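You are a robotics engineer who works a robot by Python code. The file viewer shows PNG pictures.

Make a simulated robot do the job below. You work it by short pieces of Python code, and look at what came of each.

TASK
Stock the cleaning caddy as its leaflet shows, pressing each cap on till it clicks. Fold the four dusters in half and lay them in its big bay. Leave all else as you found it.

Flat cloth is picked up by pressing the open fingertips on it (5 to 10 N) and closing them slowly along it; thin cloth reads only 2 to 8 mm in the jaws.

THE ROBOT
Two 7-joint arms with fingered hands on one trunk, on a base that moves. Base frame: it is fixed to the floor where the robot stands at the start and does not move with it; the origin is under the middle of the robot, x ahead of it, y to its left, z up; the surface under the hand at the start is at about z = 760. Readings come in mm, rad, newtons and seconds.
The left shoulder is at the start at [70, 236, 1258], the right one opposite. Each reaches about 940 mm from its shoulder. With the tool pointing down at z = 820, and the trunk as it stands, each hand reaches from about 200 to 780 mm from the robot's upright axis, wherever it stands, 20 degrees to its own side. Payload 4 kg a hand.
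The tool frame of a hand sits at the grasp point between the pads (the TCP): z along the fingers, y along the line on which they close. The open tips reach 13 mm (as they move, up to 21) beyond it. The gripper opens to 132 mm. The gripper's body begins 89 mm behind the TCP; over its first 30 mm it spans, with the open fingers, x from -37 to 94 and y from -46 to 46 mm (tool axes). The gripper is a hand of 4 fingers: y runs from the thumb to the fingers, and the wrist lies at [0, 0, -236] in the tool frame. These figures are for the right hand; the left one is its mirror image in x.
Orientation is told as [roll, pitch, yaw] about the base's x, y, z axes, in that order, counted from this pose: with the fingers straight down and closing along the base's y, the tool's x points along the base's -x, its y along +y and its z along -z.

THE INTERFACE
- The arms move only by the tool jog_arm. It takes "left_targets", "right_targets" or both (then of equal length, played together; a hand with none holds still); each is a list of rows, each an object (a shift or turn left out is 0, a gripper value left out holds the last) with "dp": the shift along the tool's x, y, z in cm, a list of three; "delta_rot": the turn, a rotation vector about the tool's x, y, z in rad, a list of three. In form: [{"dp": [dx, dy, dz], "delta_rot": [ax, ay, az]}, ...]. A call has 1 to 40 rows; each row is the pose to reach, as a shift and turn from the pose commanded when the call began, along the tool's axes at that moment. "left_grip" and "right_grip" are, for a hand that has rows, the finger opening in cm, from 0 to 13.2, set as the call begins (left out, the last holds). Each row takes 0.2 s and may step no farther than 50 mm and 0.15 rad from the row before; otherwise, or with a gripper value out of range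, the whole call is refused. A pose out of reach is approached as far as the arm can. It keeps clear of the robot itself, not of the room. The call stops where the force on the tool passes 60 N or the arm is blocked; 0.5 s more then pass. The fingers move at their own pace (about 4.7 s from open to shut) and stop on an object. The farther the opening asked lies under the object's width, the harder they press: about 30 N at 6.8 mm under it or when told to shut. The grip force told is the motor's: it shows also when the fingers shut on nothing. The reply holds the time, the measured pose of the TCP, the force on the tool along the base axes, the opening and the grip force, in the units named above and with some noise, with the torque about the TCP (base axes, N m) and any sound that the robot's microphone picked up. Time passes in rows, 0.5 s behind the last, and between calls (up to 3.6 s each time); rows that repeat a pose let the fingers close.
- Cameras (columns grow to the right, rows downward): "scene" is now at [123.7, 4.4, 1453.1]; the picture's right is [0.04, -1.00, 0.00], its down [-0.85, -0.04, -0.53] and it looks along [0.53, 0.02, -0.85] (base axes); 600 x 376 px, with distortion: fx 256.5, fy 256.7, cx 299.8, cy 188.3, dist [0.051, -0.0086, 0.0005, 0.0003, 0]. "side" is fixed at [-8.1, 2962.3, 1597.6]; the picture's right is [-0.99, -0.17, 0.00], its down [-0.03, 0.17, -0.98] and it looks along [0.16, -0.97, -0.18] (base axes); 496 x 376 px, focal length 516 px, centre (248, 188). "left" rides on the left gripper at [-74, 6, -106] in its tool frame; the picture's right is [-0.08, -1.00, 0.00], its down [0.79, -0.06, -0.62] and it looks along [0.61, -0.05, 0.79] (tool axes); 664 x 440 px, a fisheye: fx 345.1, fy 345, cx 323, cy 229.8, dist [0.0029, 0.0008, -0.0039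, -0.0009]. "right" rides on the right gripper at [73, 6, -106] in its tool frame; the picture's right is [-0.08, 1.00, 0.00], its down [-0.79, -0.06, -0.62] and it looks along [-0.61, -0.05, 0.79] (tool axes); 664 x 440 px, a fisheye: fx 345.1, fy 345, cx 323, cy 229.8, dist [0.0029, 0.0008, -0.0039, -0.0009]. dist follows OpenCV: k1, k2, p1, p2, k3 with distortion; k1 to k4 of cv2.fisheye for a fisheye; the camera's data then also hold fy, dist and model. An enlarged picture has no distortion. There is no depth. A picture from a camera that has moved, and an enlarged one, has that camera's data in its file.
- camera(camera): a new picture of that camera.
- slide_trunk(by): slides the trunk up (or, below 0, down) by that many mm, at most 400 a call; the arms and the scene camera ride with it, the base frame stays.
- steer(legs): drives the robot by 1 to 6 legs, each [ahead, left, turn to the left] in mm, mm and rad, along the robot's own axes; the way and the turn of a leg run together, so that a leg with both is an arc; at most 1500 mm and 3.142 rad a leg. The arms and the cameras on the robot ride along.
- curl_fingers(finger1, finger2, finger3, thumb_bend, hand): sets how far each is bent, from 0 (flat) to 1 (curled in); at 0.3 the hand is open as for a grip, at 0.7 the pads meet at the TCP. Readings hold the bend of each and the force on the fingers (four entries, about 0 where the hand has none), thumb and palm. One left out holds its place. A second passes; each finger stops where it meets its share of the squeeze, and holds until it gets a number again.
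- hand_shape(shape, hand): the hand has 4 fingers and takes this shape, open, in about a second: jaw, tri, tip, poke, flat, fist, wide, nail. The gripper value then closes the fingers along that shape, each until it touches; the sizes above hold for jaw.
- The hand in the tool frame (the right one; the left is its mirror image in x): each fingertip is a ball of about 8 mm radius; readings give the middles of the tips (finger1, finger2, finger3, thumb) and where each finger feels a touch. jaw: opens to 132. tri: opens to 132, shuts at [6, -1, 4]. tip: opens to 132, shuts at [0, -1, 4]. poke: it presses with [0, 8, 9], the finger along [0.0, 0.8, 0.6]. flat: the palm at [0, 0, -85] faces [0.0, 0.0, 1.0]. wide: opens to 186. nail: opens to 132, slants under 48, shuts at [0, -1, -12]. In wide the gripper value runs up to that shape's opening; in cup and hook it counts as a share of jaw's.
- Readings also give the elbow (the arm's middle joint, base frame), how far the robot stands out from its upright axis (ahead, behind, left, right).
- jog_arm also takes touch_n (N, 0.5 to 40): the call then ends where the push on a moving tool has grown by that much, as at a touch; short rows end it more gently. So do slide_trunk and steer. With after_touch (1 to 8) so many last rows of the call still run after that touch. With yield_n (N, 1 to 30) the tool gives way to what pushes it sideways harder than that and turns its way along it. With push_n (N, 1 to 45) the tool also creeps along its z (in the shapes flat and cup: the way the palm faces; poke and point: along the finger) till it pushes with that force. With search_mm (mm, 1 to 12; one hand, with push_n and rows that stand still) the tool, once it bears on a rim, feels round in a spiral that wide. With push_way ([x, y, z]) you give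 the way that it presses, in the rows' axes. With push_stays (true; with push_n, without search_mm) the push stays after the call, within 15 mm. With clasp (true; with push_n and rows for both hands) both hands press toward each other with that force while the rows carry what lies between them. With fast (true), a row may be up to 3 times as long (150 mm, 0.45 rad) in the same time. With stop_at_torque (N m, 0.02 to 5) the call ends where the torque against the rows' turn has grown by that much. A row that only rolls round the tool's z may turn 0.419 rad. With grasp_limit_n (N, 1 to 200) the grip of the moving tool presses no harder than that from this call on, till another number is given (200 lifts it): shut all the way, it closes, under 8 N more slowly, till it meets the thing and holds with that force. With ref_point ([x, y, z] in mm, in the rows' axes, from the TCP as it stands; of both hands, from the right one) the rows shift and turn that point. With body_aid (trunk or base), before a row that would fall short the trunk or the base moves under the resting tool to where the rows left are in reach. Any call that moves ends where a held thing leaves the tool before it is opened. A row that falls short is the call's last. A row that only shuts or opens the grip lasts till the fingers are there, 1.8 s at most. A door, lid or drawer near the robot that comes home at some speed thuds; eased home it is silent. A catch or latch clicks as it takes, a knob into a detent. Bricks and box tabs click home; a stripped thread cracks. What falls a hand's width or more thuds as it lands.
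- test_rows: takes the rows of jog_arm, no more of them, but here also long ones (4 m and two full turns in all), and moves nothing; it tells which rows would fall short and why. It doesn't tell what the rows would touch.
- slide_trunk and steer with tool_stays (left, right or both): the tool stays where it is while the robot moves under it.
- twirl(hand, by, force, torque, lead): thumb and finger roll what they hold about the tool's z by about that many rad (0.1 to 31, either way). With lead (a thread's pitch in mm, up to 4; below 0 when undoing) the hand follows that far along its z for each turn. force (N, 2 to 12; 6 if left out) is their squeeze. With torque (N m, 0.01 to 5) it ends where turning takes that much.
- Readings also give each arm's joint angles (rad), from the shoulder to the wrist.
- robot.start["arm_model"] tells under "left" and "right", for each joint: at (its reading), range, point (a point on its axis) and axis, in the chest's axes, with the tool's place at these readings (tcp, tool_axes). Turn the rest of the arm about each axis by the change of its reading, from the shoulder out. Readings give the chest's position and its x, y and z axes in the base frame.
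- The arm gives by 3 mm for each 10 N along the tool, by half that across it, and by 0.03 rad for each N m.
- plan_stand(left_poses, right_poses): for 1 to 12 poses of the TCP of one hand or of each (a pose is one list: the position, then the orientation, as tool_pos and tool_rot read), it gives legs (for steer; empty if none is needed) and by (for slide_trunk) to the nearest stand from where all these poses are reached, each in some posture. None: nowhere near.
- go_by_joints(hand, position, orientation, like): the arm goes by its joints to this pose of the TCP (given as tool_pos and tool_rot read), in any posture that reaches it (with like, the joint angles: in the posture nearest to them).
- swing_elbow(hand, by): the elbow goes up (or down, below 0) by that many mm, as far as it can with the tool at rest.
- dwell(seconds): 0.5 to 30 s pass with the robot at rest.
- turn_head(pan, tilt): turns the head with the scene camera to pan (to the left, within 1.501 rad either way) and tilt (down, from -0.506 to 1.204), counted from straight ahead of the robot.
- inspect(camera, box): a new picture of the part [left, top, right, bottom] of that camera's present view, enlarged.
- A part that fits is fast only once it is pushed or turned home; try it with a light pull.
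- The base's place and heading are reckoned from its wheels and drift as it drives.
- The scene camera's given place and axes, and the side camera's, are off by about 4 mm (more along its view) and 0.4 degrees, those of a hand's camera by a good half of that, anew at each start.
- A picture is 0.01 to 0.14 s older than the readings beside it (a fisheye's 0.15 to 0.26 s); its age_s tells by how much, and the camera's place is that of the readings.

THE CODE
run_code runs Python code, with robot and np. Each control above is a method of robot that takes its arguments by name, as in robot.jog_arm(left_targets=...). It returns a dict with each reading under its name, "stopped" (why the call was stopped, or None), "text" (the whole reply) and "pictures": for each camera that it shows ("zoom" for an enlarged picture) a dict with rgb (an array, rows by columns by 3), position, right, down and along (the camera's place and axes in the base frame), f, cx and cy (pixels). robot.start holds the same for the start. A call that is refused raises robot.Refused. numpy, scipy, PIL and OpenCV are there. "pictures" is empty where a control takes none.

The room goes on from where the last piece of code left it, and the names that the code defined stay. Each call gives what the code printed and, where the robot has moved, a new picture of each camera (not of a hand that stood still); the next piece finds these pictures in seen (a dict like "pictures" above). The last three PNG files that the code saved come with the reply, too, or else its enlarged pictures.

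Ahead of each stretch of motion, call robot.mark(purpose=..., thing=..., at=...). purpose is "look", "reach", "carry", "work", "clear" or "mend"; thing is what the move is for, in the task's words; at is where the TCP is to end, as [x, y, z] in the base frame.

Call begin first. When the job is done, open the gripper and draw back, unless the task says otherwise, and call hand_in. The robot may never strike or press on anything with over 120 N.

Request:
begin()

```text
The code runs in /workdir/runs/start0.
t: 0.0
left_tool_pos: [265.2, 608.6, 1009.0]
left_tool_rot: [-0.005, -0.005, -0.005]
left_ft_force: [0.0, 0.0, 0.0]
left_torque: [0.0, 0.0, 0.0]
left_finger_gap: 132.0
left_gripper_force: 0.1
left_shape: jaw
left_bend: [0.3, 0.3, 0.3, 0.3]
left_finger forces: [0.1, 0.1, 0.1, 0.0, 0.1, 0.1]
left_fingertips: [[-22.9, 74.2, 5.1], [-0.7, 74.2, 4.3], [23.4, 73.8, 5.0], [0.5, -75.1, 3.9]]
left_joint angles: [2.023, 0.253, 1.628, 1.981, 1.239, 0.326, -2.279]
left_elbow: [365.9, 352.9, 1400.0]
right_tool_pos: [451.0, -136.6, 1435.6]
right_tool_rot: [0.005, -0.002, 0.005]
right_ft_force: [0.0, 0.0, 0.0]
right_torque: [0.0, 0.0, 0.0]
right_finger_gap: 132.0
right_gripper_force: 0.0
right_shape: jaw
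right_bend: [0.3, 0.3, 0.3, 0.3]
right_finger forces: [0.0, 0.0, 0.1, 0.1, 0.0, 0.1]
right_fingertips: [[22.6, 74.7, 5.0], [0.2, 73.6, 4.9], [-23.0, 73.9, 4.5], [0.5, -75.4, 3.9]]
right_joint angles: [2.806, 0.29, -2.541, 1.274, 1.227, 2.014, -3.004]
right_elbow: [206.0, -318.2, 1569.0]
trunk travel left (down, up): [-737.0, 203.0]
robot x, y, heading: [-0.4, 0.1, 0.004]
stands out: [500.0, 290.0, 690.0, 400.0]
chest position: [3.6, 1.2, 1257.8]
chest axes: [[1.0, 0.0, -0.0029], [0.0, 1.0, -0.0011], [0.0029, 0.0011, 1.0]]
head pan, tilt: [0.042, 1.012]
at 0 s; pictures: scene, right, left, side
```

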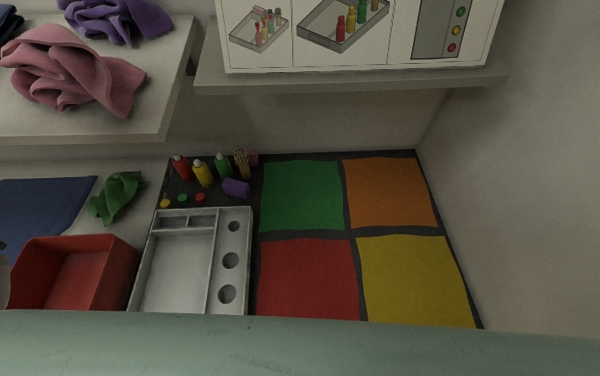

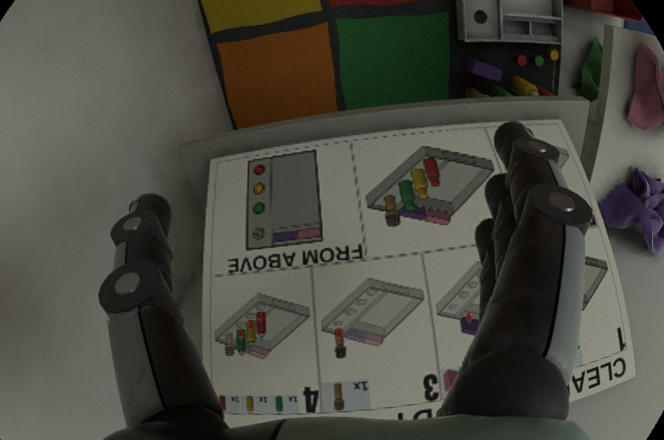

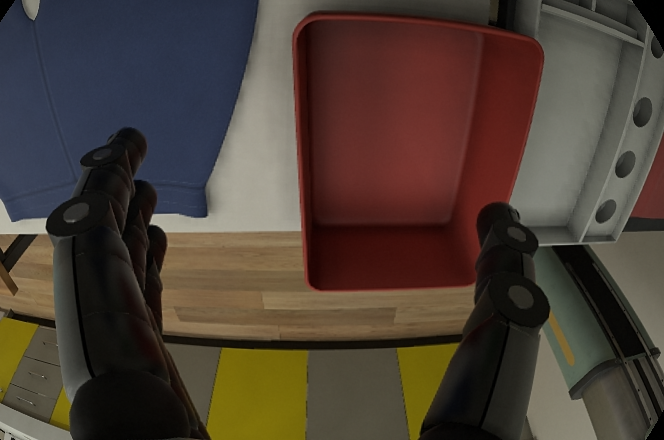

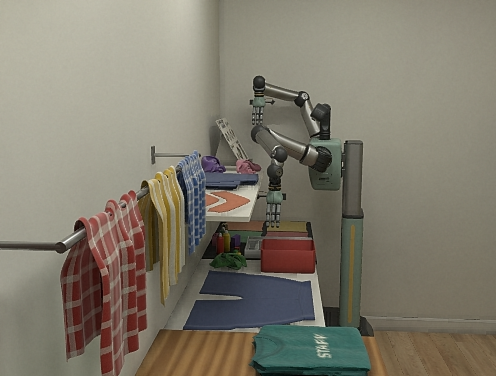

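```python
from PIL import Image
import cv2, json
print(robot.start.keys())
print(robot.start['arm_model'])
def save(p,name):
    Image.fromarray(p['rgb']).save(name)
r=robot.inspect(camera='right',box=[190,110,640,430]); p=r['pictures']['zoom']
Image.fromarray(p['rgb'][::-1,::-1]).save('a.png')
print({k:v for k,v in p.items() if k!='rgb'},p['rgb'].shape)
r=robot.inspect(camera='scene',box=[140,130,290,240]); save(r['pictures']['zoom'],'b.png')
r=robot.inspect(camera='scene',box=[210,0,510,100]); save(r['pictures']['zoom'],'c.png')
```

```text
dict_keys(['stopped', 'text', 't', 'left_tool_pos', 'left_tool_rot', 'left_ft_force', 'left_torque', 'left_finger_gap', 'left_gripper_force', 'left_shape', 'left_bend', 'left_finger forces', 'left_fingertips', 'left_joint angles', 'left_elbow', 'right_tool_pos', 'right_tool_rot', 'right_ft_force', 'right_torque', 'right_finger_gap', 'right_gripper_force', 'right_shape', 'right_bend', 'right_finger forces', 'right_fingertips', 'right_joint angles', 'right_elbow', 'trunk travel left (down, up)', 'robot x, y, heading', 'stands out', 'chest position', 'chest axes', 'head pan, tilt', 'pictures', 'arm_model'])
{'left': {'at': [2.02249, 0.25307, 1.62874, 1.9806, 1.23953, 0.3255, -2.27975], 'range': [[-1.15192, 2.96706], [-0.40143, 2.56563], [-2.56563, 2.56563], [0.03491, 2.51327], [-1.46608, 1.46608], [-2.00713, 2.00713], [-3.00197, 3.00197]], 'point': [[66.4, 160.9, 0.6], [66.4, 234.2, 0.7], [157.0, 260.2, 45.1], [362.3, 351.3, 143.4], [236.6, 591.1, 64.9], [256.6, 607.1, -9.3], [257.2, 606.9, -64.3]], 'axis': [[0.0, -1.0, -0.0011], [-0.4391, -0.001, 0.8984], [-0.8698, -0.2499, -0.4254], [-0.4514, 0.0551, 0.8906], [-0.7185, -0.6144, -0.3261], [-0.6472, 0.7622, -0.01], [-0.0116, 0.0033, 0.9999]], 'slides': [False, False, False, False, False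, False, False], 'tcp': [259.3, 606.4, -245.6], 'tool_axes': [[-0.9999, 0.005, -0.0116], [0.005, 1.0, -0.0032], [0.0116, -0.0033, -0.9999]]}, 'right': {'at': [2.80666, 0.28955, -2.54207, 1.27339, 1.22732, 2.01481, -3.00389], 'range': [[-1.15192, 2.96706], [-0.40143, 2.56563], [-2.56563, 2.56563], [0.03491, 2.51327], [-1.46608, 1.46608], [-2.00713, 2.00713], [-3.00197, 3.00197]], 'point': [[66.4, -163.6, 0.3], [66.4, -236.9, 0.2], [98.9, -266.7, 94.6], [201.1, -319.4, 311.2], [451.5, -211.5, 382.7], [441.3, -141.7, 416.9], [441.7, -141.2, 361.9]], 'axis': [[0.0, -1.0, -0.0011], [0.9454, 0.0004, -0.326], [0.3124, -0.2864, 0.9057], [-0.4567, 0.7908, 0.4076], [0.0546, -0.4324, 0.9], [-0.9899, -0.1416, -0.008], [0.007, 0.008, -0.9999]], 'slides': [False, False, False, False, False, False, False], 'tcp': [442.9, -139.8, 180.5], 'tool_axes': [[-1.0, -0.0044, -0.007], [-0.0045, 1.0, 0.008], [0.007, 0.008, -0.9999]]}}
{'position': array([ 377.9, -131.8, 1541.2]), 'right': array([0.0727, 0.9973, 0.0043]), 'down': array([ 0.7838, -0.0599,  0.6181]), 'along': array([ 0.6167, -0.0415, -0.7861]), 'f': 318.4, 'cx': 147.0, 'cy': 253.0, 'age_s': 0.2} (664, 664, 3)
at 0 s; pictures: a.png, b.png, c.png
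```

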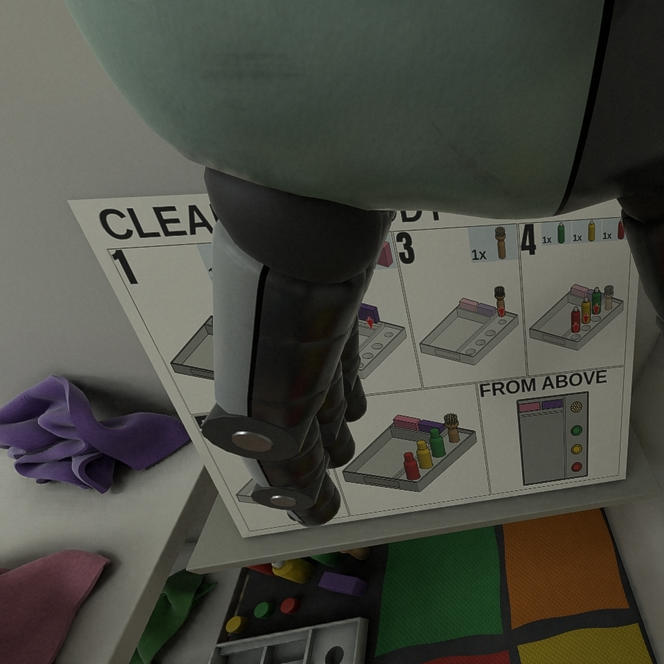

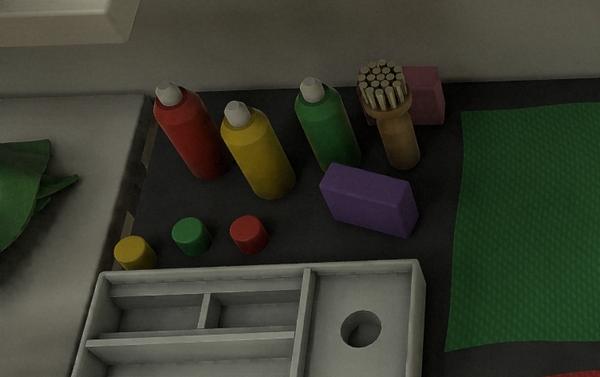

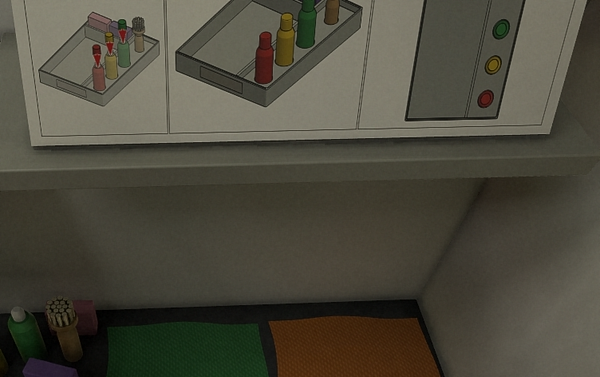

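```python
robot.mark(purpose='look',thing='leaflet',at=[451,-137,1436])
r=robot.turn_head(pan=-0.1,tilt=0.5)
print(r['text'])
```

```text
t: 1.3
left_tool_pos: [265.3, 608.6, 1008.8]
left_tool_rot: [-0.007, -0.005, -0.005]
left_ft_force: [0.0, 0.0, 0.1]
left_torque: [-0.01, 0.0, 0.0]
left_finger_gap: 132.0
left_gripper_force: 0.0
left_shape: jaw
left_bend: [0.3, 0.3, 0.3, 0.3]
left_finger forces: [0.0, 0.1, 0.0, 0.1, 0.1, 0.1]
left_fingertips: [[-22.9, 74.2, 5.1], [-0.7, 74.2, 4.3], [23.4, 73.8, 5.0], [0.5, -75.1, 3.9]]
left_joint angles: [2.023, 0.253, 1.63, 1.979, 1.239, 0.326, -2.278]
left_elbow: [365.9, 352.9, 1400.0]
right_tool_pos: [451.3, -136.9, 1435.4]
right_tool_rot: [0.005, 0.0, 0.003]
right_ft_force: [-0.2, 0.1, 0.1]
right_torque: [-0.01, -0.04, 0.0]
right_finger_gap: 132.0
right_gripper_force: 0.1
right_shape: jaw
right_bend: [0.3, 0.3, 0.3, 0.3]
right_finger forces: [0.1, 0.0, 0.0, 0.1, 0.0, 0.0]
right_fingertips: [[22.6, 74.7, 5.0], [0.2, 73.6, 4.9], [-23.0, 73.9, 4.5], [0.5, -75.4, 3.9]]
right_joint angles: [2.805, 0.29, -2.541, 1.272, 1.225, 2.016, -3.005]
right_elbow: [206.1, -318.1, 1568.1]
trunk travel left (down, up): [-737.0, 203.0]
robot x, y, heading: [-0.4, 0.1, 0.004]
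stands out: [500.0, 290.0, 690.0, 400.0]
chest position: [3.6, 1.2, 1257.8]
chest axes: [[1.0, 0.0, -0.0029], [0.0, 1.0, -0.0011], [0.0029, 0.0011, 1.0]]
head pan, tilt: [-0.098, 0.503]
at 1 s; pictures: scene, side
```

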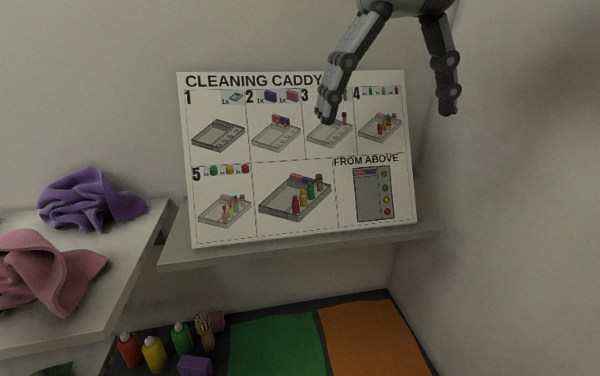

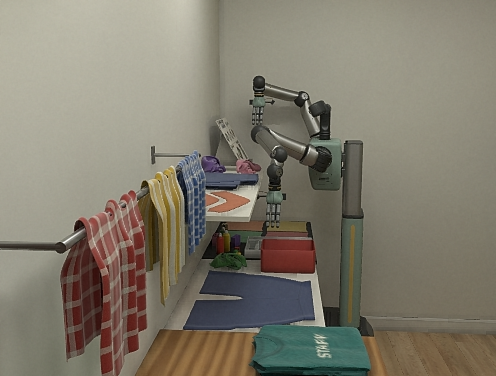

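```python
def zoom(cam,box,name):
    r=robot.inspect(camera=cam,box=box); p=r['pictures']['zoom']; save(p,name); return p
zoom('scene',[175,65,310,165],'a.png')
zoom('scene',[295,65,420,165],'b.png')
zoom('scene',[185,150,420,255],'c.png')
```

```text
at 1 s; pictures: a.png, b.png, c.png
```

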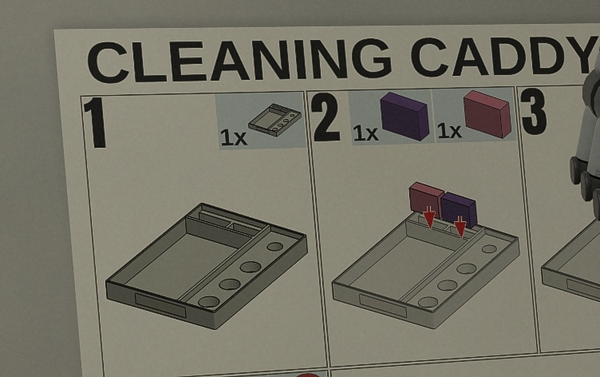

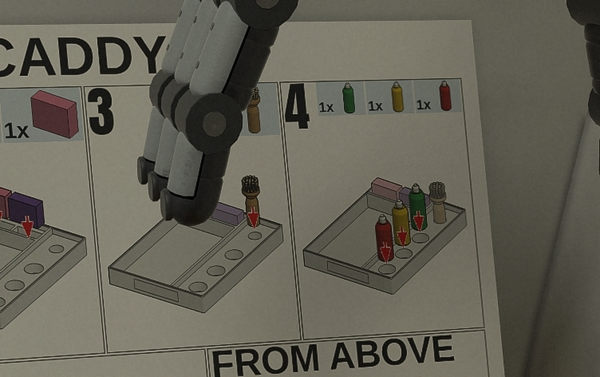

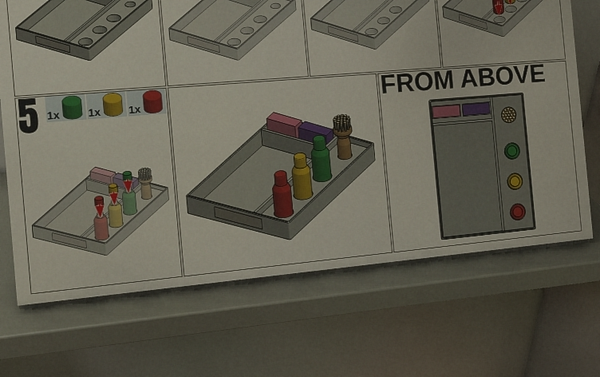

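```python
zoom('scene',[335,160,415,228],'a.png')
zoom('scene',[252,165,337,228],'b.png')
zoom('scene',[190,160,260,235],'c.png')
```

```text
at 1 s; pictures: a.png, b.png, c.png
```

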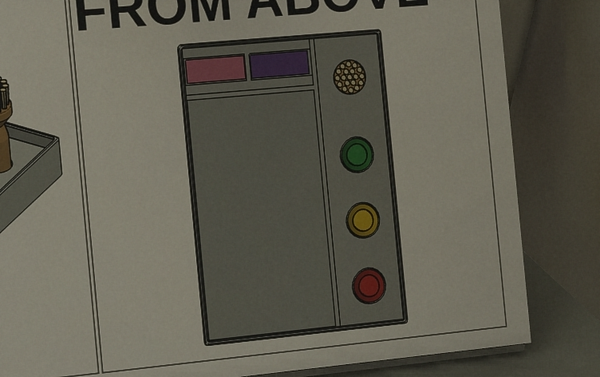

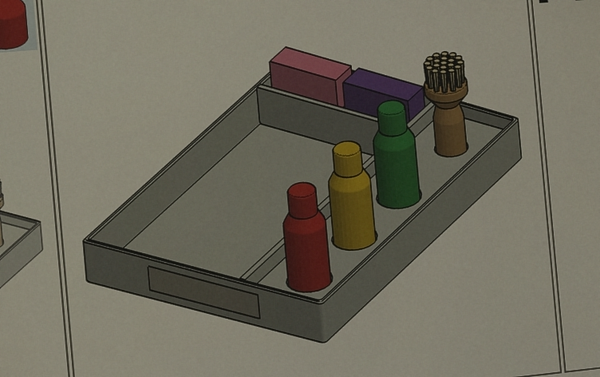

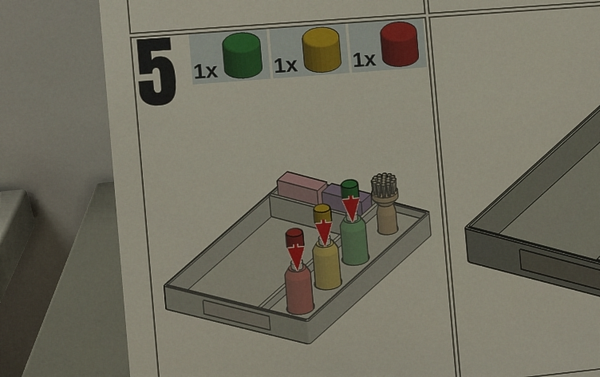

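```python
P_leaf=seen['scene']
P0=robot.start['pictures']
for k,p in P0.items(): print(k,{kk:v for kk,v in p.items() if kk!='rgb'})
robot.mark(purpose='look',thing='caddy and its items',at=[451,-137,1436])
r=robot.turn_head(pan=0.25,tilt=1.05)
P1=r['pictures']
print({kk:v for kk,v in robot.camera(camera='scene')['pictures']['scene'].items() if kk!='rgb'})
```

```text
scene {'position': array([ 123.7,    4.4, 1453.1]), 'right': array([ 0.0416, -0.9991,  0.001 ]), 'down': array([-0.8489, -0.0358, -0.5273]), 'along': array([ 0.5269,  0.0211, -0.8497]), 'f': 256.5, 'cx': 299.8, 'cy': 188.3, 'fy': 256.7, 'dist': array([ 0.051 , -0.0086,  0.0005,  0.0003,  0.    ]), 'model': 'radial', 'age_s': 0.031}
right {'position': array([ 377.9, -131.8, 1541.2]), 'right': array([0.0727, 0.9973, 0.0043]), 'down': array([ 0.7838, -0.0599,  0.6181]), 'along': array([ 0.6167, -0.0415, -0.7861]), 'f': 345.1, 'cx': 323.0, 'cy': 229.8, 'fy': 345.0, 'dist': array([ 0.0029,  0.0008, -0.0039, -0.0009]), 'model': 'fisheye', 'age_s': 0.2}
left {'position': array([ 338. ,  614.7, 1114.8]), 'right': array([ 0.0728, -0.9974,  0.0076]), 'down': array([-0.7896, -0.053 ,  0.6114]), 'along': array([-0.6094, -0.0505, -0.7913]), 'f': 345.1, 'cx': 323.0, 'cy': 229.8, 'fy': 345.0, 'dist': array([ 0.0029,  0.0008, -0.0039, -0.0009]), 'model': 'fisheye', 'age_s': 0.202}
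side {'position': array([  -8.1, 2962.3, 1597.6]), 'right': array([-0.9861, -0.1659,  0.    ]), 'down': array([-0.0294,  0.1749, -0.9841]), 'along': array([ 0.1633, -0.9705, -0.1774]), 'f': 516.5, 'cx': 248.0, 'cy': 188.0, 'age_s': 0.048}
{'position': array([ 119.2,   18. , 1450.5]), 'right': array([ 2.458e-01, -9.693e-01,  3.000e-04]), 'down': array([-0.8425, -0.2138, -0.4944]), 'along': array([ 0.4793,  0.1213, -0.8692]), 'f': 256.5, 'cx': 299.8, 'cy': 188.3, 'fy': 256.7, 'dist': array([ 0.051 , -0.0086,  0.0005,  0.0003,  0.    ]), 'model': 'radial', 'age_s': 0.034}
at 3 s; pictures: scene, side
```

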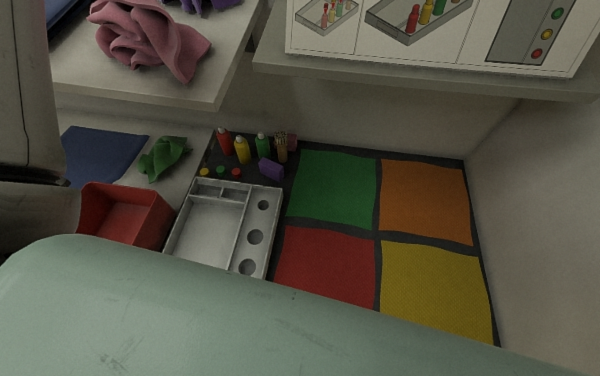

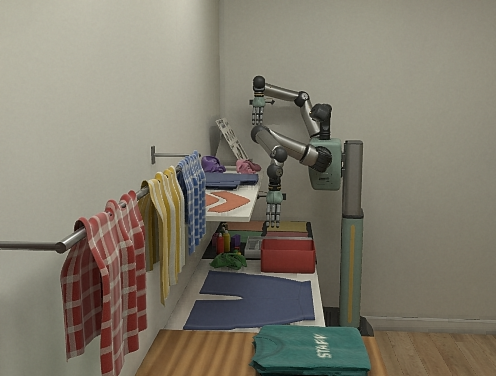

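```python
from scipy.spatial.transform import Rotation as Rot
def ray(p,u,v):
    fx=p['f']; fy=p.get('fy',fx)
    m=p.get('model',None)
    K=np.array([[fx,0,p['cx']],[0,fy,p['cy']],[0,0,1.]])
    pt=np.array([[[u,v]]],float)
    if m=='fisheye':
        x,y=cv2.fisheye.undistortPoints(pt,K,np.array(p['dist'],float))[0,0]
    elif m=='radial':
        x,y=cv2.undistortPoints(pt,K,np.array(p['dist'],float))[0,0]
    else:
        x=(u-p['cx'])/fx; y=(v-p['cy'])/fy
    d=x*np.array(p['right'])+y*np.array(p['down'])+np.array(p['along'])
    return np.array(p['position'],float),d/np.linalg.norm(d)
def onz(p,u,v,z):
    o,d=ray(p,u,v); return o+d*(z-o[2])/d[2]
def proj(p,X):
    X=np.atleast_2d(np.array(X,float))-np.array(p['position'])
    c=np.stack([X@np.array(p['right']),X@np.array(p['down']),X@np.array(p['along'])],1)
    fx=p['f']; fy=p.get('fy',fx); K=np.array([[fx,0,p['cx']],[0,fy,p['cy']],[0,0,1.]])
    m=p.get('model',None)
    if m=='fisheye':
        r=np.hypot(c[:,0],c[:,1]); th=np.arctan2(r,c[:,2]); k=p['dist']
        td=th*(1+k[0]*th**2+k[1]*th**4+k[2]*th**6+k[3]*th**8)
        s=td/np.maximum(r,1e-9)
        return np.stack([fx*c[:,0]*s+p['cx'],fy*c[:,1]*s+p['cy']],1)
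    if m=='radial':
        return cv2.projectPoints(c,np.zeros(3),np.zeros(3),K,np.array(p['dist'],float))[0][:,0]
    return np.stack([fx*c[:,0]/c[:,2]+p['cx'],fy*c[:,1]/c[:,2]+p['cy']],1)
def tri(*obs):
    A=np.zeros((3,3)); b=np.zeros(3); rs=[]
    for p,u,v in obs:
        o,d=ray(p,u,v); M=np.eye(3)-np.outer(d,d); A+=M; b+=M@o; rs.append((o,M))
    X=np.linalg.solve(A,b)
    return X.round(1),[round(float(np.linalg.norm(M@(X-o))),1) for o,M in rs]
np.set_printoptions(suppress=True,precision=3,linewidth=150)
Z1=zoom('scene',[195,115,305,195],'a.png')
Z2=zoom('scene',[155,165,305,290],'b.png')
Z3=zoom('side',[190,190,320,290],'c.png')
for z in (Z1,Z2,Z3): print({k:v for k,v in z.items() if k!='rgb'},z['rgb'].shape)
```

```text
{'position': array([ 119.2,   18. , 1450.5]), 'right': array([ 0.246, -0.969,  0.   ]), 'down': array([-0.843, -0.214, -0.494]), 'along': array([ 0.479,  0.121, -0.869]), 'f': 1212.8, 'cx': 533.6, 'cy': 345.1, 'age_s': 0.034} (377, 600, 3)
{'position': array([ 119.2,   18. , 1450.5]), 'right': array([ 0.246, -0.969,  0.   ]), 'down': array([-0.843, -0.214, -0.494]), 'along': array([ 0.479,  0.121, -0.869]), 'f': 778.6, 'cx': 508.6, 'cy': 70.5, 'age_s': 0.034} (377, 600, 3)
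{'position': array([  -8.1, 2962.3, 1597.6]), 'right': array([-0.986, -0.166,  0.   ]), 'down': array([-0.029,  0.175, -0.984]), 'along': array([ 0.163, -0.971, -0.177]), 'f': 1942.1, 'cx': 221.7, 'cy': -7.5, 'age_s': 0.017} (376, 496, 3)
at 3 s; pictures: a.png, b.png, c.png
```

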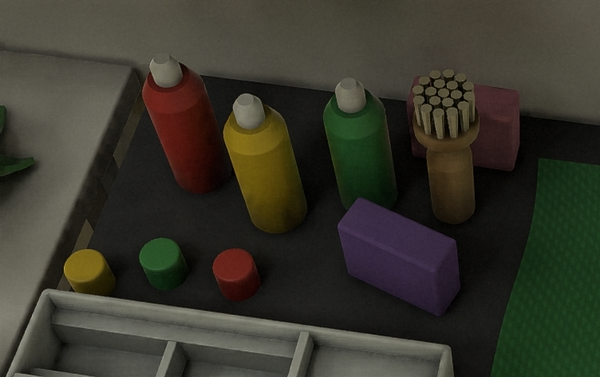

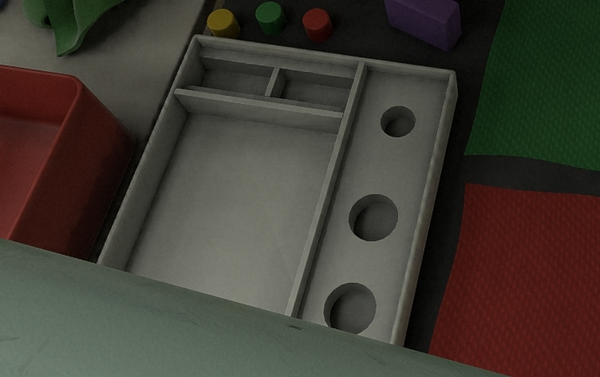

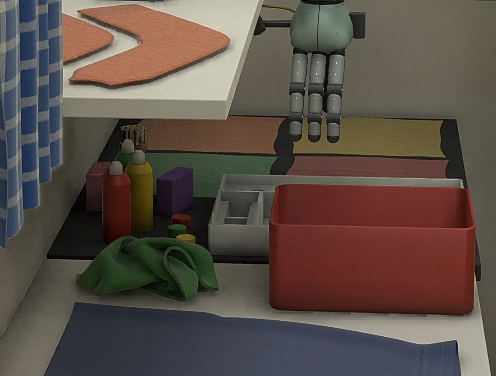

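```python
Z4=zoom('side',[205,215,270,265],'a.png')
Z5=zoom('left',[480,0,664,260],'b.png')
Z6=zoom('right',[430,0,600,110],'c.png')
for z in (Z4,Z5,Z6): print({k:v for k,v in z.items() if k!='rgb'},z['rgb'].shape)
```

```text
{'position': array([  -8.1, 2962.3, 1597.6]), 'right': array([-0.986, -0.166,  0.   ]), 'down': array([-0.029,  0.175, -0.984]), 'along': array([ 0.163, -0.971, -0.177]), 'f': 3884.3, 'cx': 327.0, 'cy': -203.0, 'age_s': 0.017} (376, 496, 3)
{'position': array([ 338.2,  614.8, 1114.6]), 'right': array([ 0.073, -0.997,  0.009]), 'down': array([-0.789, -0.052,  0.612]), 'along': array([-0.61 , -0.051, -0.791]), 'f': 291.3, 'cx': 39.3, 'cy': 624.4, 'age_s': 0.205} (664, 664, 3)
{'position': array([ 378.3, -132. , 1541.1]), 'right': array([0.073, 0.997, 0.003]), 'down': array([ 0.784, -0.059,  0.617]), 'along': array([ 0.616, -0.042, -0.787]), 'f': 668.6, 'cx': -223.6, 'cy': 825.1, 'age_s': 0.202} (664, 664, 3)
at 3 s; pictures: a.png, b.png, c.png
```

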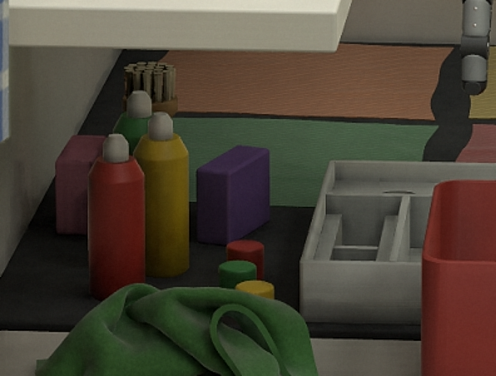

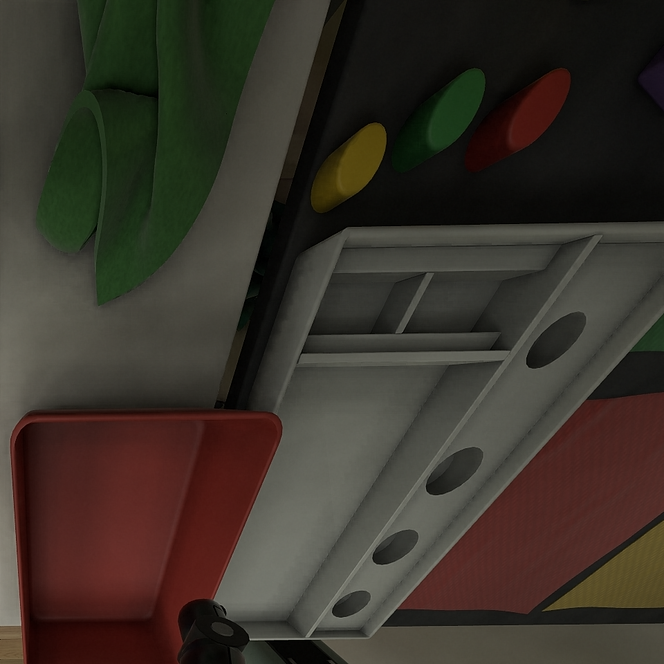

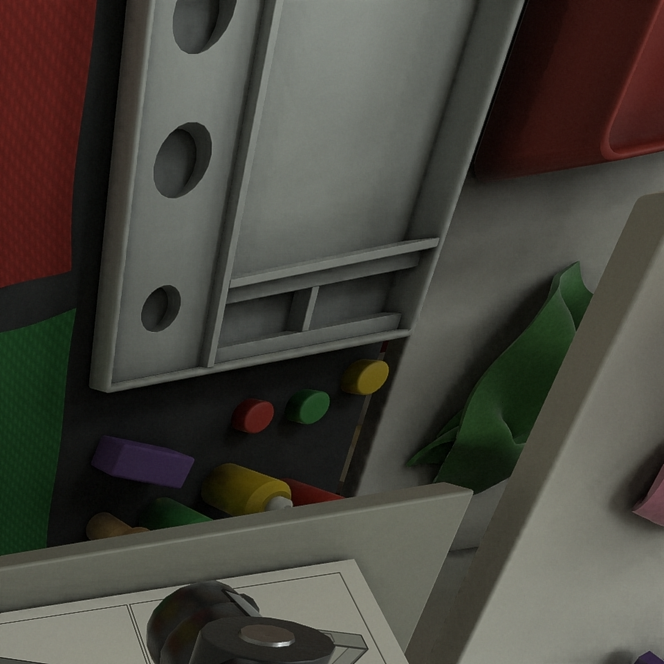

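```python
print('capY',tri((Z1,85,265),(Z4,254,285),(Z5,360,160),(Z6,373,377)))
print('capG',tri((Z1,161,256),(Z4,237,265),(Z5,456,110),(Z6,315,407)))
print('capR',tri((Z1,234,266),(Z4,245,245),(Z5,540,110),(Z6,259,417)))
print('botR',tri((Z1,162,61),(Z4,116,136)))
print('botY',tri((Z1,246,101),(Z4,160,114)))
print('botG',tri((Z1,349,86),(Z4,139,92)))
print('brush',tri((Z1,444,92),(Z4,149,66)))
print('caddy far left',tri((Z1,48,290),(Z4,301,262),(Z5,346,228),(Z6,410,334)))
print('caddy far right',tri((Z1,450,346),(Z4,328,162),(Z6,106,390)))
print('hole brush',tri((Z2,398,121),(Z5,556,340),(Z6,161,308)))
print('hole G',tri((Z2,373,217),(Z5,454,471),(Z6,183,160)))
print('hole Y',tri((Z2,350,308),(Z5,395,547),(Z6,204,15)))
print('div left',tri((Z2,176,91),(Z5,300,358),(Z6,438,242)))
print('div right',tri((Z2,342,115),(Z5,509,354),(Z6,231,282)))
print('purple top corners', tri((Z1,358,198),(Z4,196,170)),tri((Z1,340,222),(Z4,227,172)),tri((Z1,457,240),(Z4,238,146)),tri((Z1,440,268),(Z4,269,149)))
# shelves
S0=P0['scene']
print('leaflet shelf left front corner',tri((S0,194,84),(Z6,472,490)), tri((seen['scene'],253,61),(Z6,472,490)))
print('upper shelf right front corner',tri((S0,160,133),(Z6,645,195)))
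```

```text
capY (array([473.2, 416.9, 788.1]), [6.8, 1.9, 0.2, 7.6])
capG (array([493.4, 372.1, 788. ]), [7.5, 1.7, 0.7, 8.4])
capR (array([497.5, 321.9, 788. ]), [6.9, 2.3, 1.0, 8.3])
botR (array([577.5, 374.6, 877.2]), [0.6, 0.6])
botY (array([559.3, 311.5, 877.6]), [0.4, 0.4])
botG (array([586.9, 254.2, 877.6]), [0.9, 0.9])
brush (array([592.5, 194.3, 882.3]), [0.6, 0.6])
caddy far left (array([440. , 419.8, 807.7]), [6.6, 2.5, 0.9, 7.8])
caddy far right (array([463.2, 163.3, 806.6]), [6.1, 1.3, 6.6])
hole brush (array([405.9, 202.6, 794.9]), [6.5, 0.4, 6.6])
hole G (array([311.8, 194.4, 794.2]), [6.3, 0.2, 6.3])
hole Y (array([233.6, 187.4, 793.3]), [6.7, 1.5, 7.3])
div left (array([378.5, 411. , 809.3]), [7.1, 0.2, 7.1])
div right (array([392.3, 250. , 810.2]), [6.3, 0.2, 6.2])
purple top corners (array([547. , 243.1, 817.4]), [0.6, 0.6]) (array([523.8, 247.5, 818.9]), [0.6, 0.6]) (array([529.8, 171.9, 817.8]), [0.3, 0.3]) (array([505.9, 176.1, 818.1]), [1.0, 1.0])
leaflet shelf left front corner (array([ 471.5,  187.5, 1194.9]), [3.9, 3.9]) (array([ 471.3,  187.3, 1194. ]), [4.7, 4.7])
upper shelf right front corner (array([ 370.8,  208.3, 1186.6]), [0.1, 0.1])
at 3 s; pictures: none, as the robot has not moved
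```

```python
Z7=zoom('side',[195,60,385,220],'a.png')
Z8=zoom('side',[190,140,290,225],'b.png')
Z9=zoom('side',[240,200,400,345],'c.png')
for z in (Z7,Z8,Z9): print({k:v for k,v in z.items() if k!='rgb'},z['rgb'].shape)
```

```text
{'position': array([  -8.1, 2962.3, 1597.6]), 'right': array([-0.986, -0.166,  0.   ]), 'down': array([-0.029,  0.175, -0.984]), 'along': array([ 0.163, -0.971, -0.177]), 'f': 1213.8, 'cx': 149.3, 'cy': 300.8, 'age_s': 0.017} (376, 496, 3)
{'position': array([  -8.1, 2962.3, 1597.6]), 'right': array([-0.986, -0.166,  0.   ]), 'down': array([-0.029,  0.175, -0.984]), 'along': array([ 0.163, -0.971, -0.177]), 'f': 2284.9, 'cx': 283.4, 'cy': 212.3, 'age_s': 0.017} (376, 496, 3)
{'position': array([  -8.1, 2962.3, 1597.6]), 'right': array([-0.986, -0.166,  0.   ]), 'down': array([-0.029,  0.175, -0.984]), 'along': array([ 0.163, -0.971, -0.177]), 'f': 1339.4, 'cx': 61.3, 'cy': -31.1, 'age_s': 0.017} (376, 496, 3)
at 3 s; pictures: a.png, b.png, c.png
```

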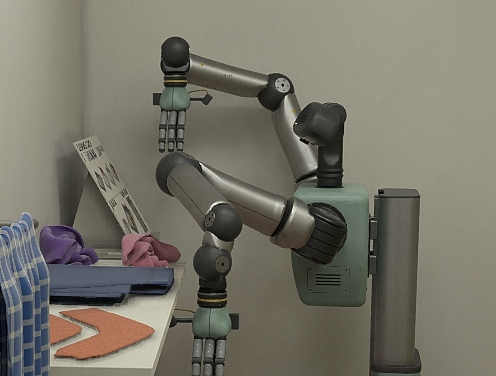

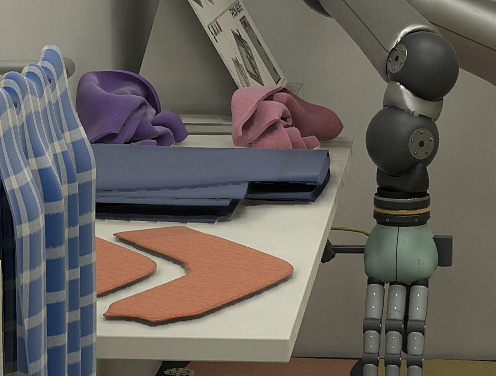

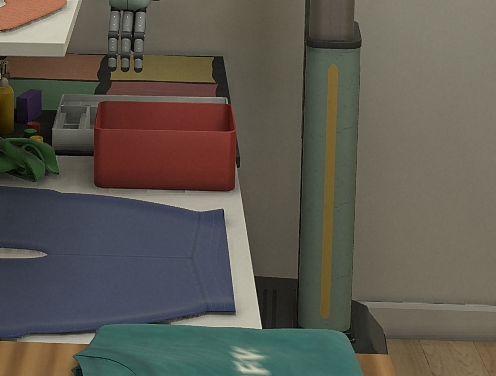

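```python
S1=seen['scene']
print('upper shelf RF top',tri((S0,160,133),(Z8,354,140)), tri((S1,216,103),(Z8,354,140)))
Za=zoom('scene',[150,20,300,125],'a.png')
Zb=zoom('scene',[430,50,600,200],'b.png')
for nm,uv in dict(gFL=(263,163),gFR=(340,161),gNL=(258,233),gNR=(345,230),oFL=(342,160),oFR=(415,157),oNL=(351,229),oNR=(439,227),rFL=(261,241),rFR=(348,239),yFL=(356,237),yFR=(444,235),tabFR=(416,150),tabFL=(170,157),tabR=(484,329)).items():
    print(nm,onz(S0,*uv,762).round(0))
print('bin', tri((S0,112,234),(Z3,276,185)), )
print('table front', onz(Z9,262,328,760), onz(Z9,239,166,760), onz(Z9,224,56,760))
print('caddy near right',tri((Z5,369,637),(Z3,463,180)))
print('red hole',onz(Z5,351,604,794), 'yel',onz(Z5,395,547,794))
print('caddy near div',onz(Z5,308,637,807))
print('dusters near', onz(Z5,530,613,762),onz(Z5,400,609,762),onz(Z5,545,611,762))
print(onz(Z3,294,155,762),onz(Z3,447,157,762),onz(Z3,443,121,762),onz(Z3,285,117,762))
```

```text
upper shelf RF top (array([ 368.4,  207. , 1187.6]), [1.1, 1.1]) (array([ 368.9,  205.2, 1187.7]), [1.6, 1.6])
gFL [647. 150. 762.]
gFR [ 667. -110.  762.]
gNL [397. 135. 762.]
gNR [ 417. -114.  762.]
oFL [ 671. -117.  762.]
oFR [ 694. -364.  762.]
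oNL [ 421. -131.  762.]
oNR [ 439. -382.  762.]
rFL [374. 123. 762.]
rFR [ 390. -121.  762.]
yFL [ 397. -144.  762.]
yFR [ 415. -389.  762.]
tabFR [ 725. -373.  762.]
tabFL [658. 466. 762.]
tabR [ 189. -419.  762.]
bin (array([339.1, 451. , 876.3]), [1.1, 1.1])
table front [   6.436 1161.846  760.   ] [ 65.067 449.173 760.   ] [ 136.26 -435.63  760.  ]
caddy near right (array([103.5, 122.4, 802.1]), [1.7, 1.7])
red hole [152.651 181.172 794.   ] yel [232.208 187.936 794.   ]
caddy near div [103.418 218.765 807.   ]
dusters near [ 136.931 -147.356  762.   ] [130.565  57.655 762.   ] [ 141.893 -166.16   762.   ]
[ 391.23  -132.626  762.   ] [ 140.635 -161.903  762.   ] [ 160.698 -406.899  762.   ] [ 441.081 -389.651  762.   ]
at 3 s; pictures: a.png, b.png
```

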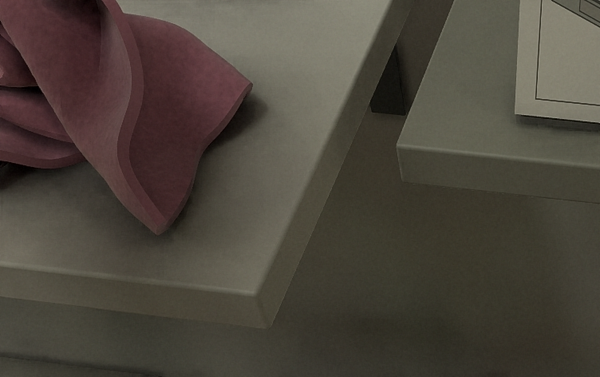

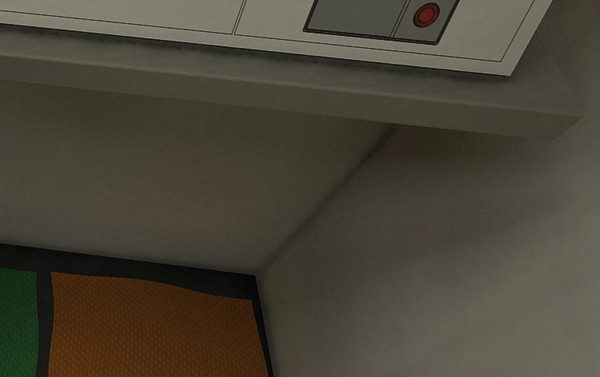

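```python
import time
AM=robot.start['arm_model']
def rotm(a,t):
    x,y,z=a; c,s=np.cos(t),np.sin(t); C=1-c
    return np.array([[c+x*x*C,x*y*C-z*s,x*z*C+y*s],[y*x*C+z*s,c+y*y*C,y*z*C-x*s],[z*x*C-y*s,z*y*C+x*s,c+z*z*C]])
MOD={}
for h in AM:
    m=AM[h]; ax=np.array(m['axis']); ax/=np.linalg.norm(ax,axis=1)[:,None]
    U,_,Vt=np.linalg.svd(np.array(m['tool_axes']).T)
    MOD[h]=dict(at=np.array(m['at']),ax=ax,pt=np.array(m['point']),tcp=np.array(m['tcp']),R=U@Vt,rng=np.array(m['range']))
def fk(h,q,chest):
    m=MOD[h]; R=chest[1].copy(); t=chest[0].copy(); pts=[]; axs=[]
    for i in range(7):
        pts.append(R@m['pt'][i]+t); axs.append(R@m['ax'][i])
        Ri=rotm(m['ax'][i],q[i]-m['at'][i]); t=t+R@(m['pt'][i]-Ri@m['pt'][i]); R=R@Ri
    return R@m['tcp']+t,R@m['R'],np.array(pts),np.array(axs)
R0=np.diag([-1.,1,-1])
def rpy2R(r): return Rot.from_euler('xyz',r).as_matrix()@R0
def R2rpy(R): return Rot.from_matrix(R@R0.T).as_euler('xyz')
def chest_of(r): return (np.array(r['chest position'],float),np.array(r['chest axes'],float).T)
st=robot.start
for h in ('left','right'):
    p,R,pts,axs=fk(h,st[h+'_joint angles'],chest_of(st)); print(h,p,R2rpy(R),st[h+'_tool_pos'],st[h+'_tool_rot'])
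    p,R,pts,axs=fk(h,np.zeros(7),(np.zeros(3),np.eye(3))); print(p,R,pts,axs,sep='\n')
def ony(p,u,v,y):
    o,d=ray(p,u,v); return o+d*(y-o[1])/d[1]
print('chest',ony(Z7,292,200,160),ony(Z7,292,290,160),ony(Z7,330,306,160),ony(Z7,368,290,160),ony(Z7,330,188,160))
print('column',ony(Z7,373,300,60),ony(Z7,416,300,60),ony(Z9,300,200,60),ony(Z9,355,200,60))
def onx(p,u,v,x):
    o,d=ray(p,u,v); return o+d*(x-o[0])/d[0]
print('shelf up',onx(Za,256,294,368.5),onx(Za,268,328,368.5),'leaf',onx(Za,397,146,471),onx(Za,402,181,471))
print(tri((Za,397,146),(Z6,472,490)), tri((Za,397,146),(Z8,304,82)))
print('near end',onz(Z8,293,339,1187.6),)
```

```text
left [ 261.882  607.483 1011.049] [-0.004 -0.008 -0.003] [265.2, 608.6, 1009.0] [-0.005, -0.005, -0.005]
[  69.352  235.26  -941.625]
[[ 0.     1.     0.003]
 [ 1.    -0.     0.001]
 [ 0.001  0.003 -1.   ]]
[[  66.4    160.9      0.6  ]
 [  66.417  234.2      0.672]
 [  66.802  234.275 -103.518]
 [  98.897  234.649 -346.582]
 [  68.3    234.914 -626.815]
 [  68.526  235.006 -705.31 ]
 [  68.727  235.056 -760.314]]
[[ 0.    -1.    -0.001]
 [ 1.    -0.     0.003]
 [-0.003 -0.001  1.   ]
 [ 0.    -1.    -0.001]
 [ 1.    -0.     0.003]
 [-0.    -1.    -0.001]
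 [-0.003 -0.001  1.   ]]
right [ 446.864 -138.017 1436.945] [ 0.008 -0.003  0.005] [451.0, -136.6, 1435.6] [0.005, -0.002, 0.005]
[  69.089 -235.57  -942.087]
[[ 0.     1.     0.003]
 [ 1.    -0.     0.001]
 [ 0.001  0.003 -1.   ]]
[[  66.4   -163.6      0.3  ]
 [  66.394 -236.9      0.238]
 [  66.754 -236.731 -103.952]
 [  98.901 -236.375 -347.065]
 [  68.34  -236.145 -627.281]
 [  68.524 -235.983 -705.675]
 [  68.623 -235.885 -760.679]]
[[ 0.    -1.    -0.001]
 [-1.     0.    -0.003]
 [ 0.003  0.001 -1.   ]
 [-0.    -1.    -0.001]
 [-1.     0.    -0.003]
 [-0.    -1.    -0.001]
 [ 0.003  0.001 -1.   ]]
chest [ 130.856  160.    1330.697] [ 126.513  160.    1120.987] [  38.036  160.    1085.816] [ -47.569  160.    1125.928] [  45.179  160.    1359.479]
column [ -61.486   60.    1085.224] [-161.85    60.    1088.214] [-60.496  60.    558.647] [-180.455   60.     565.894]
shelf up [ 368.5    208.05  1189.986] [ 368.5    208.332 1172.098] leaf [ 471.     185.766 1189.162] [ 471.     186.293 1171.556]
(array([ 471.8,  188.9, 1192.5]), [4.6, 4.6]) (array([ 428.2,  161. , 1239.6]), [15.0, 15.0])
near end [ 270.324 1262.875 1187.6  ]
at 3 s; pictures: none, as the robot has not moved
```

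```python
Zc=zoom('scene',[255,125,315,165],'a.png')
Zd=zoom('side',[205,218,245,250],'b.png')
Ze=zoom('scene',[185,165,290,215],'c.png')
```

```text
at 3 s; pictures: a.png, b.png, c.png
```

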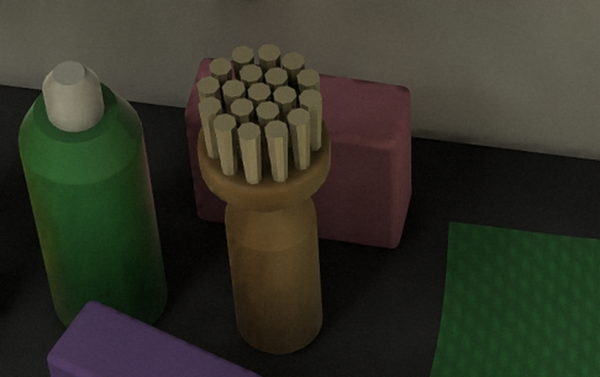

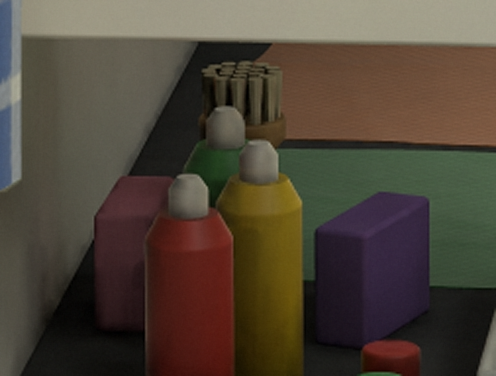

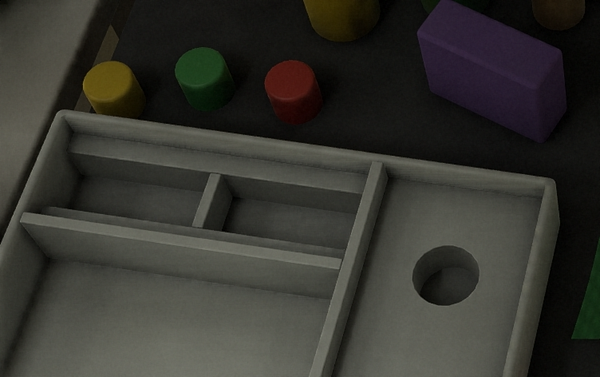

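```python
TH=np.radians(4.6)
RT=rotm([0,0,1.],TH)
def toT(X): return (np.array(X,float)@RT).round(1)
def frT(X): return RT@np.array(X,float)
print('pink FR top',toT(tri((Zc,411,87),(Zd,120,177))[0]),'FL top',toT(tri((Zc,204,58),(Zd,96,214))[0]))
for nm,uv,z in [('pk FR',(411,87),818),('pk NR',(396,141),818),('pk FL',(204,58),818),('pk NL',(186,110),818),('pk NRb',(399,247),761),('pk NLb',(198,220),761),('wall',(560,155),760),('wall',(170,106),760),('brush top',(260,92),882),('brush L',(198,153),860),('brush R',(331,160),860),('handle L',(225,215),830),('handle R',(317,215),830),('base L',(236,318),761),('base R',(323,318),761),('base N',(280,353),761),('G top',(70,73),877),('G L',(20,140),850),('G R',(143,135),850),('G sh L',(35,105),860),('G sh R',(120,108),860),('noz L',(43,92),870),('noz R',(101,92),870)]:
    print(nm,toT(onz(Zc,*uv,z)))
for nm,uv,z in [('rim FL',(63,111),808),('rim FR',(555,179),808),('div L near',(21,223),808),('div L far',(25,212),808),('div R near',(339,269),808),('div R far',(341,259),808),('slot FL',(69,151),796),('slot Fm1',(210,173),796),('slot Fm2',(223,175),796),('slot FR',(362,194),796),('slot NL',(50,207),796),('slot Nm',(195,227),796),('slot NR',(345,250),796),('vdiv farL',(372,162),808),('vdiv farR',(383,163),808),('hole L',(412,275),795),('hole R',(479,275),795),('capR L',(264,78),788),('capR R',(318,80),788)]:
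    print(nm,toT(onz(Ze,*uv,z)))
print('slot z',tri((Ze,362,194),(Z6,219,345)),tri((Ze,69,151),(Z6,399,314)),tri((Ze,69,151),(Z5,333,272)),tri((Ze,362,194),(Z5,545,270)))
print('G hole',toT(onz(Z2,348,217,795)),toT(onz(Z2,398,217,795)))
def sidez(uv,y): return toT(ony(Zd,*uv,y))
print('R bottle',[sidez(uv,374.6) for uv in [(188,177),(188,191),(188,214),(145,243),(233,243),(168,205),(208,205)]])
print('brush',[sidez(uv,194) for uv in [(242,67),(285,117),(285,133)]])
```

```text
pink FR top [670.7 111.5 817.7] FL top [671.  183.5 818.7]
pk FR [670.1 111.4 818. ]
pk NR [646.  112.2 818. ]
pk FL [671.  183.6 818. ]
pk NL [647.4 184.7 818. ]
pk NRb [645.7 112.  761. ]
pk NLb [645.6 185.1 761. ]
wall [697.7  61.6 760. ]
wall [696.6 207.1 760. ]
brush top [604.8 146.1 882. ]
brush L [596.  165.4 860. ]
brush R [600.2 124.  860. ]
handle L [596.5 159.3 830. ]
handle R [601.4 130.  830. ]
base L [605.5 162.7 761. ]
base R [610.6 132.7 761. ]
base N [593.5 144.6 761. ]
G top [606.7 206.9 877. ]
G L [599.7 225.2 850. ]
G R [608.3 187.  850. ]
G sh L [606.4 220.5 860. ]
G sh R [609.7 193.7 860. ]
noz L [603.7 215.7 870. ]
noz R [606.7 197.9 870. ]
rim FL [468.9 375.7 808. ]
rim FR [471.8 119.2 808. ]
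div L near [403.6 372.5 808. ]
div L far [409.8 372.9 808. ]
div R near [405.5 211.9 808. ]
div R far [410.8 212.4 808. ]
slot FL [452.8 370.8 796. ]
slot Fm1 [452.4 295.2 796. ]
slot Fm2 [452.4 288.3 796. ]
slot FR [453.5 215.7 796. ]
slot NL [420.  368.4 796. ]
slot Nm [421.3 292.9 796. ]
slot NR [421.4 215.6 796. ]
vdiv farL [466.1 211.8 808. ]
vdiv farR [466.4 206.2 808. ]
hole L [414.1 179.8 795. ]
hole R [419.6 147.3 795. ]
capR L [517.7 288.7 788. ]
capR R [521.3 259.8 788. ]
slot z (array([435.6, 256.2, 804. ]), [7.9, 7.9]) (array([426.1, 414.2, 794.4]), [6.7, 6.7]) (array([424.1, 406.7, 794.7]), [1.8, 1.8]) (array([437.4, 252.3, 793.4]), [1.3, 1.3])
G hole [319.  184.4 795. ] [326.3 141.3 795. ]
R bottle [array([606.4, 327. , 877.6]), array([606.4, 327. , 871.1]), array([606.5, 327. , 860.4]), array([626.5, 325.4, 845.9]), array([586. , 328.7, 847.8]), array([615.7, 326.3, 864.2]), array([597.3, 327.8, 865. ])]
brush [array([605.7, 145.9, 883.1]), array([584.9, 147.6, 859.3]), array([584.9, 147.6, 851.4])]
at 3 s; pictures: none, as the robot has not moved
```

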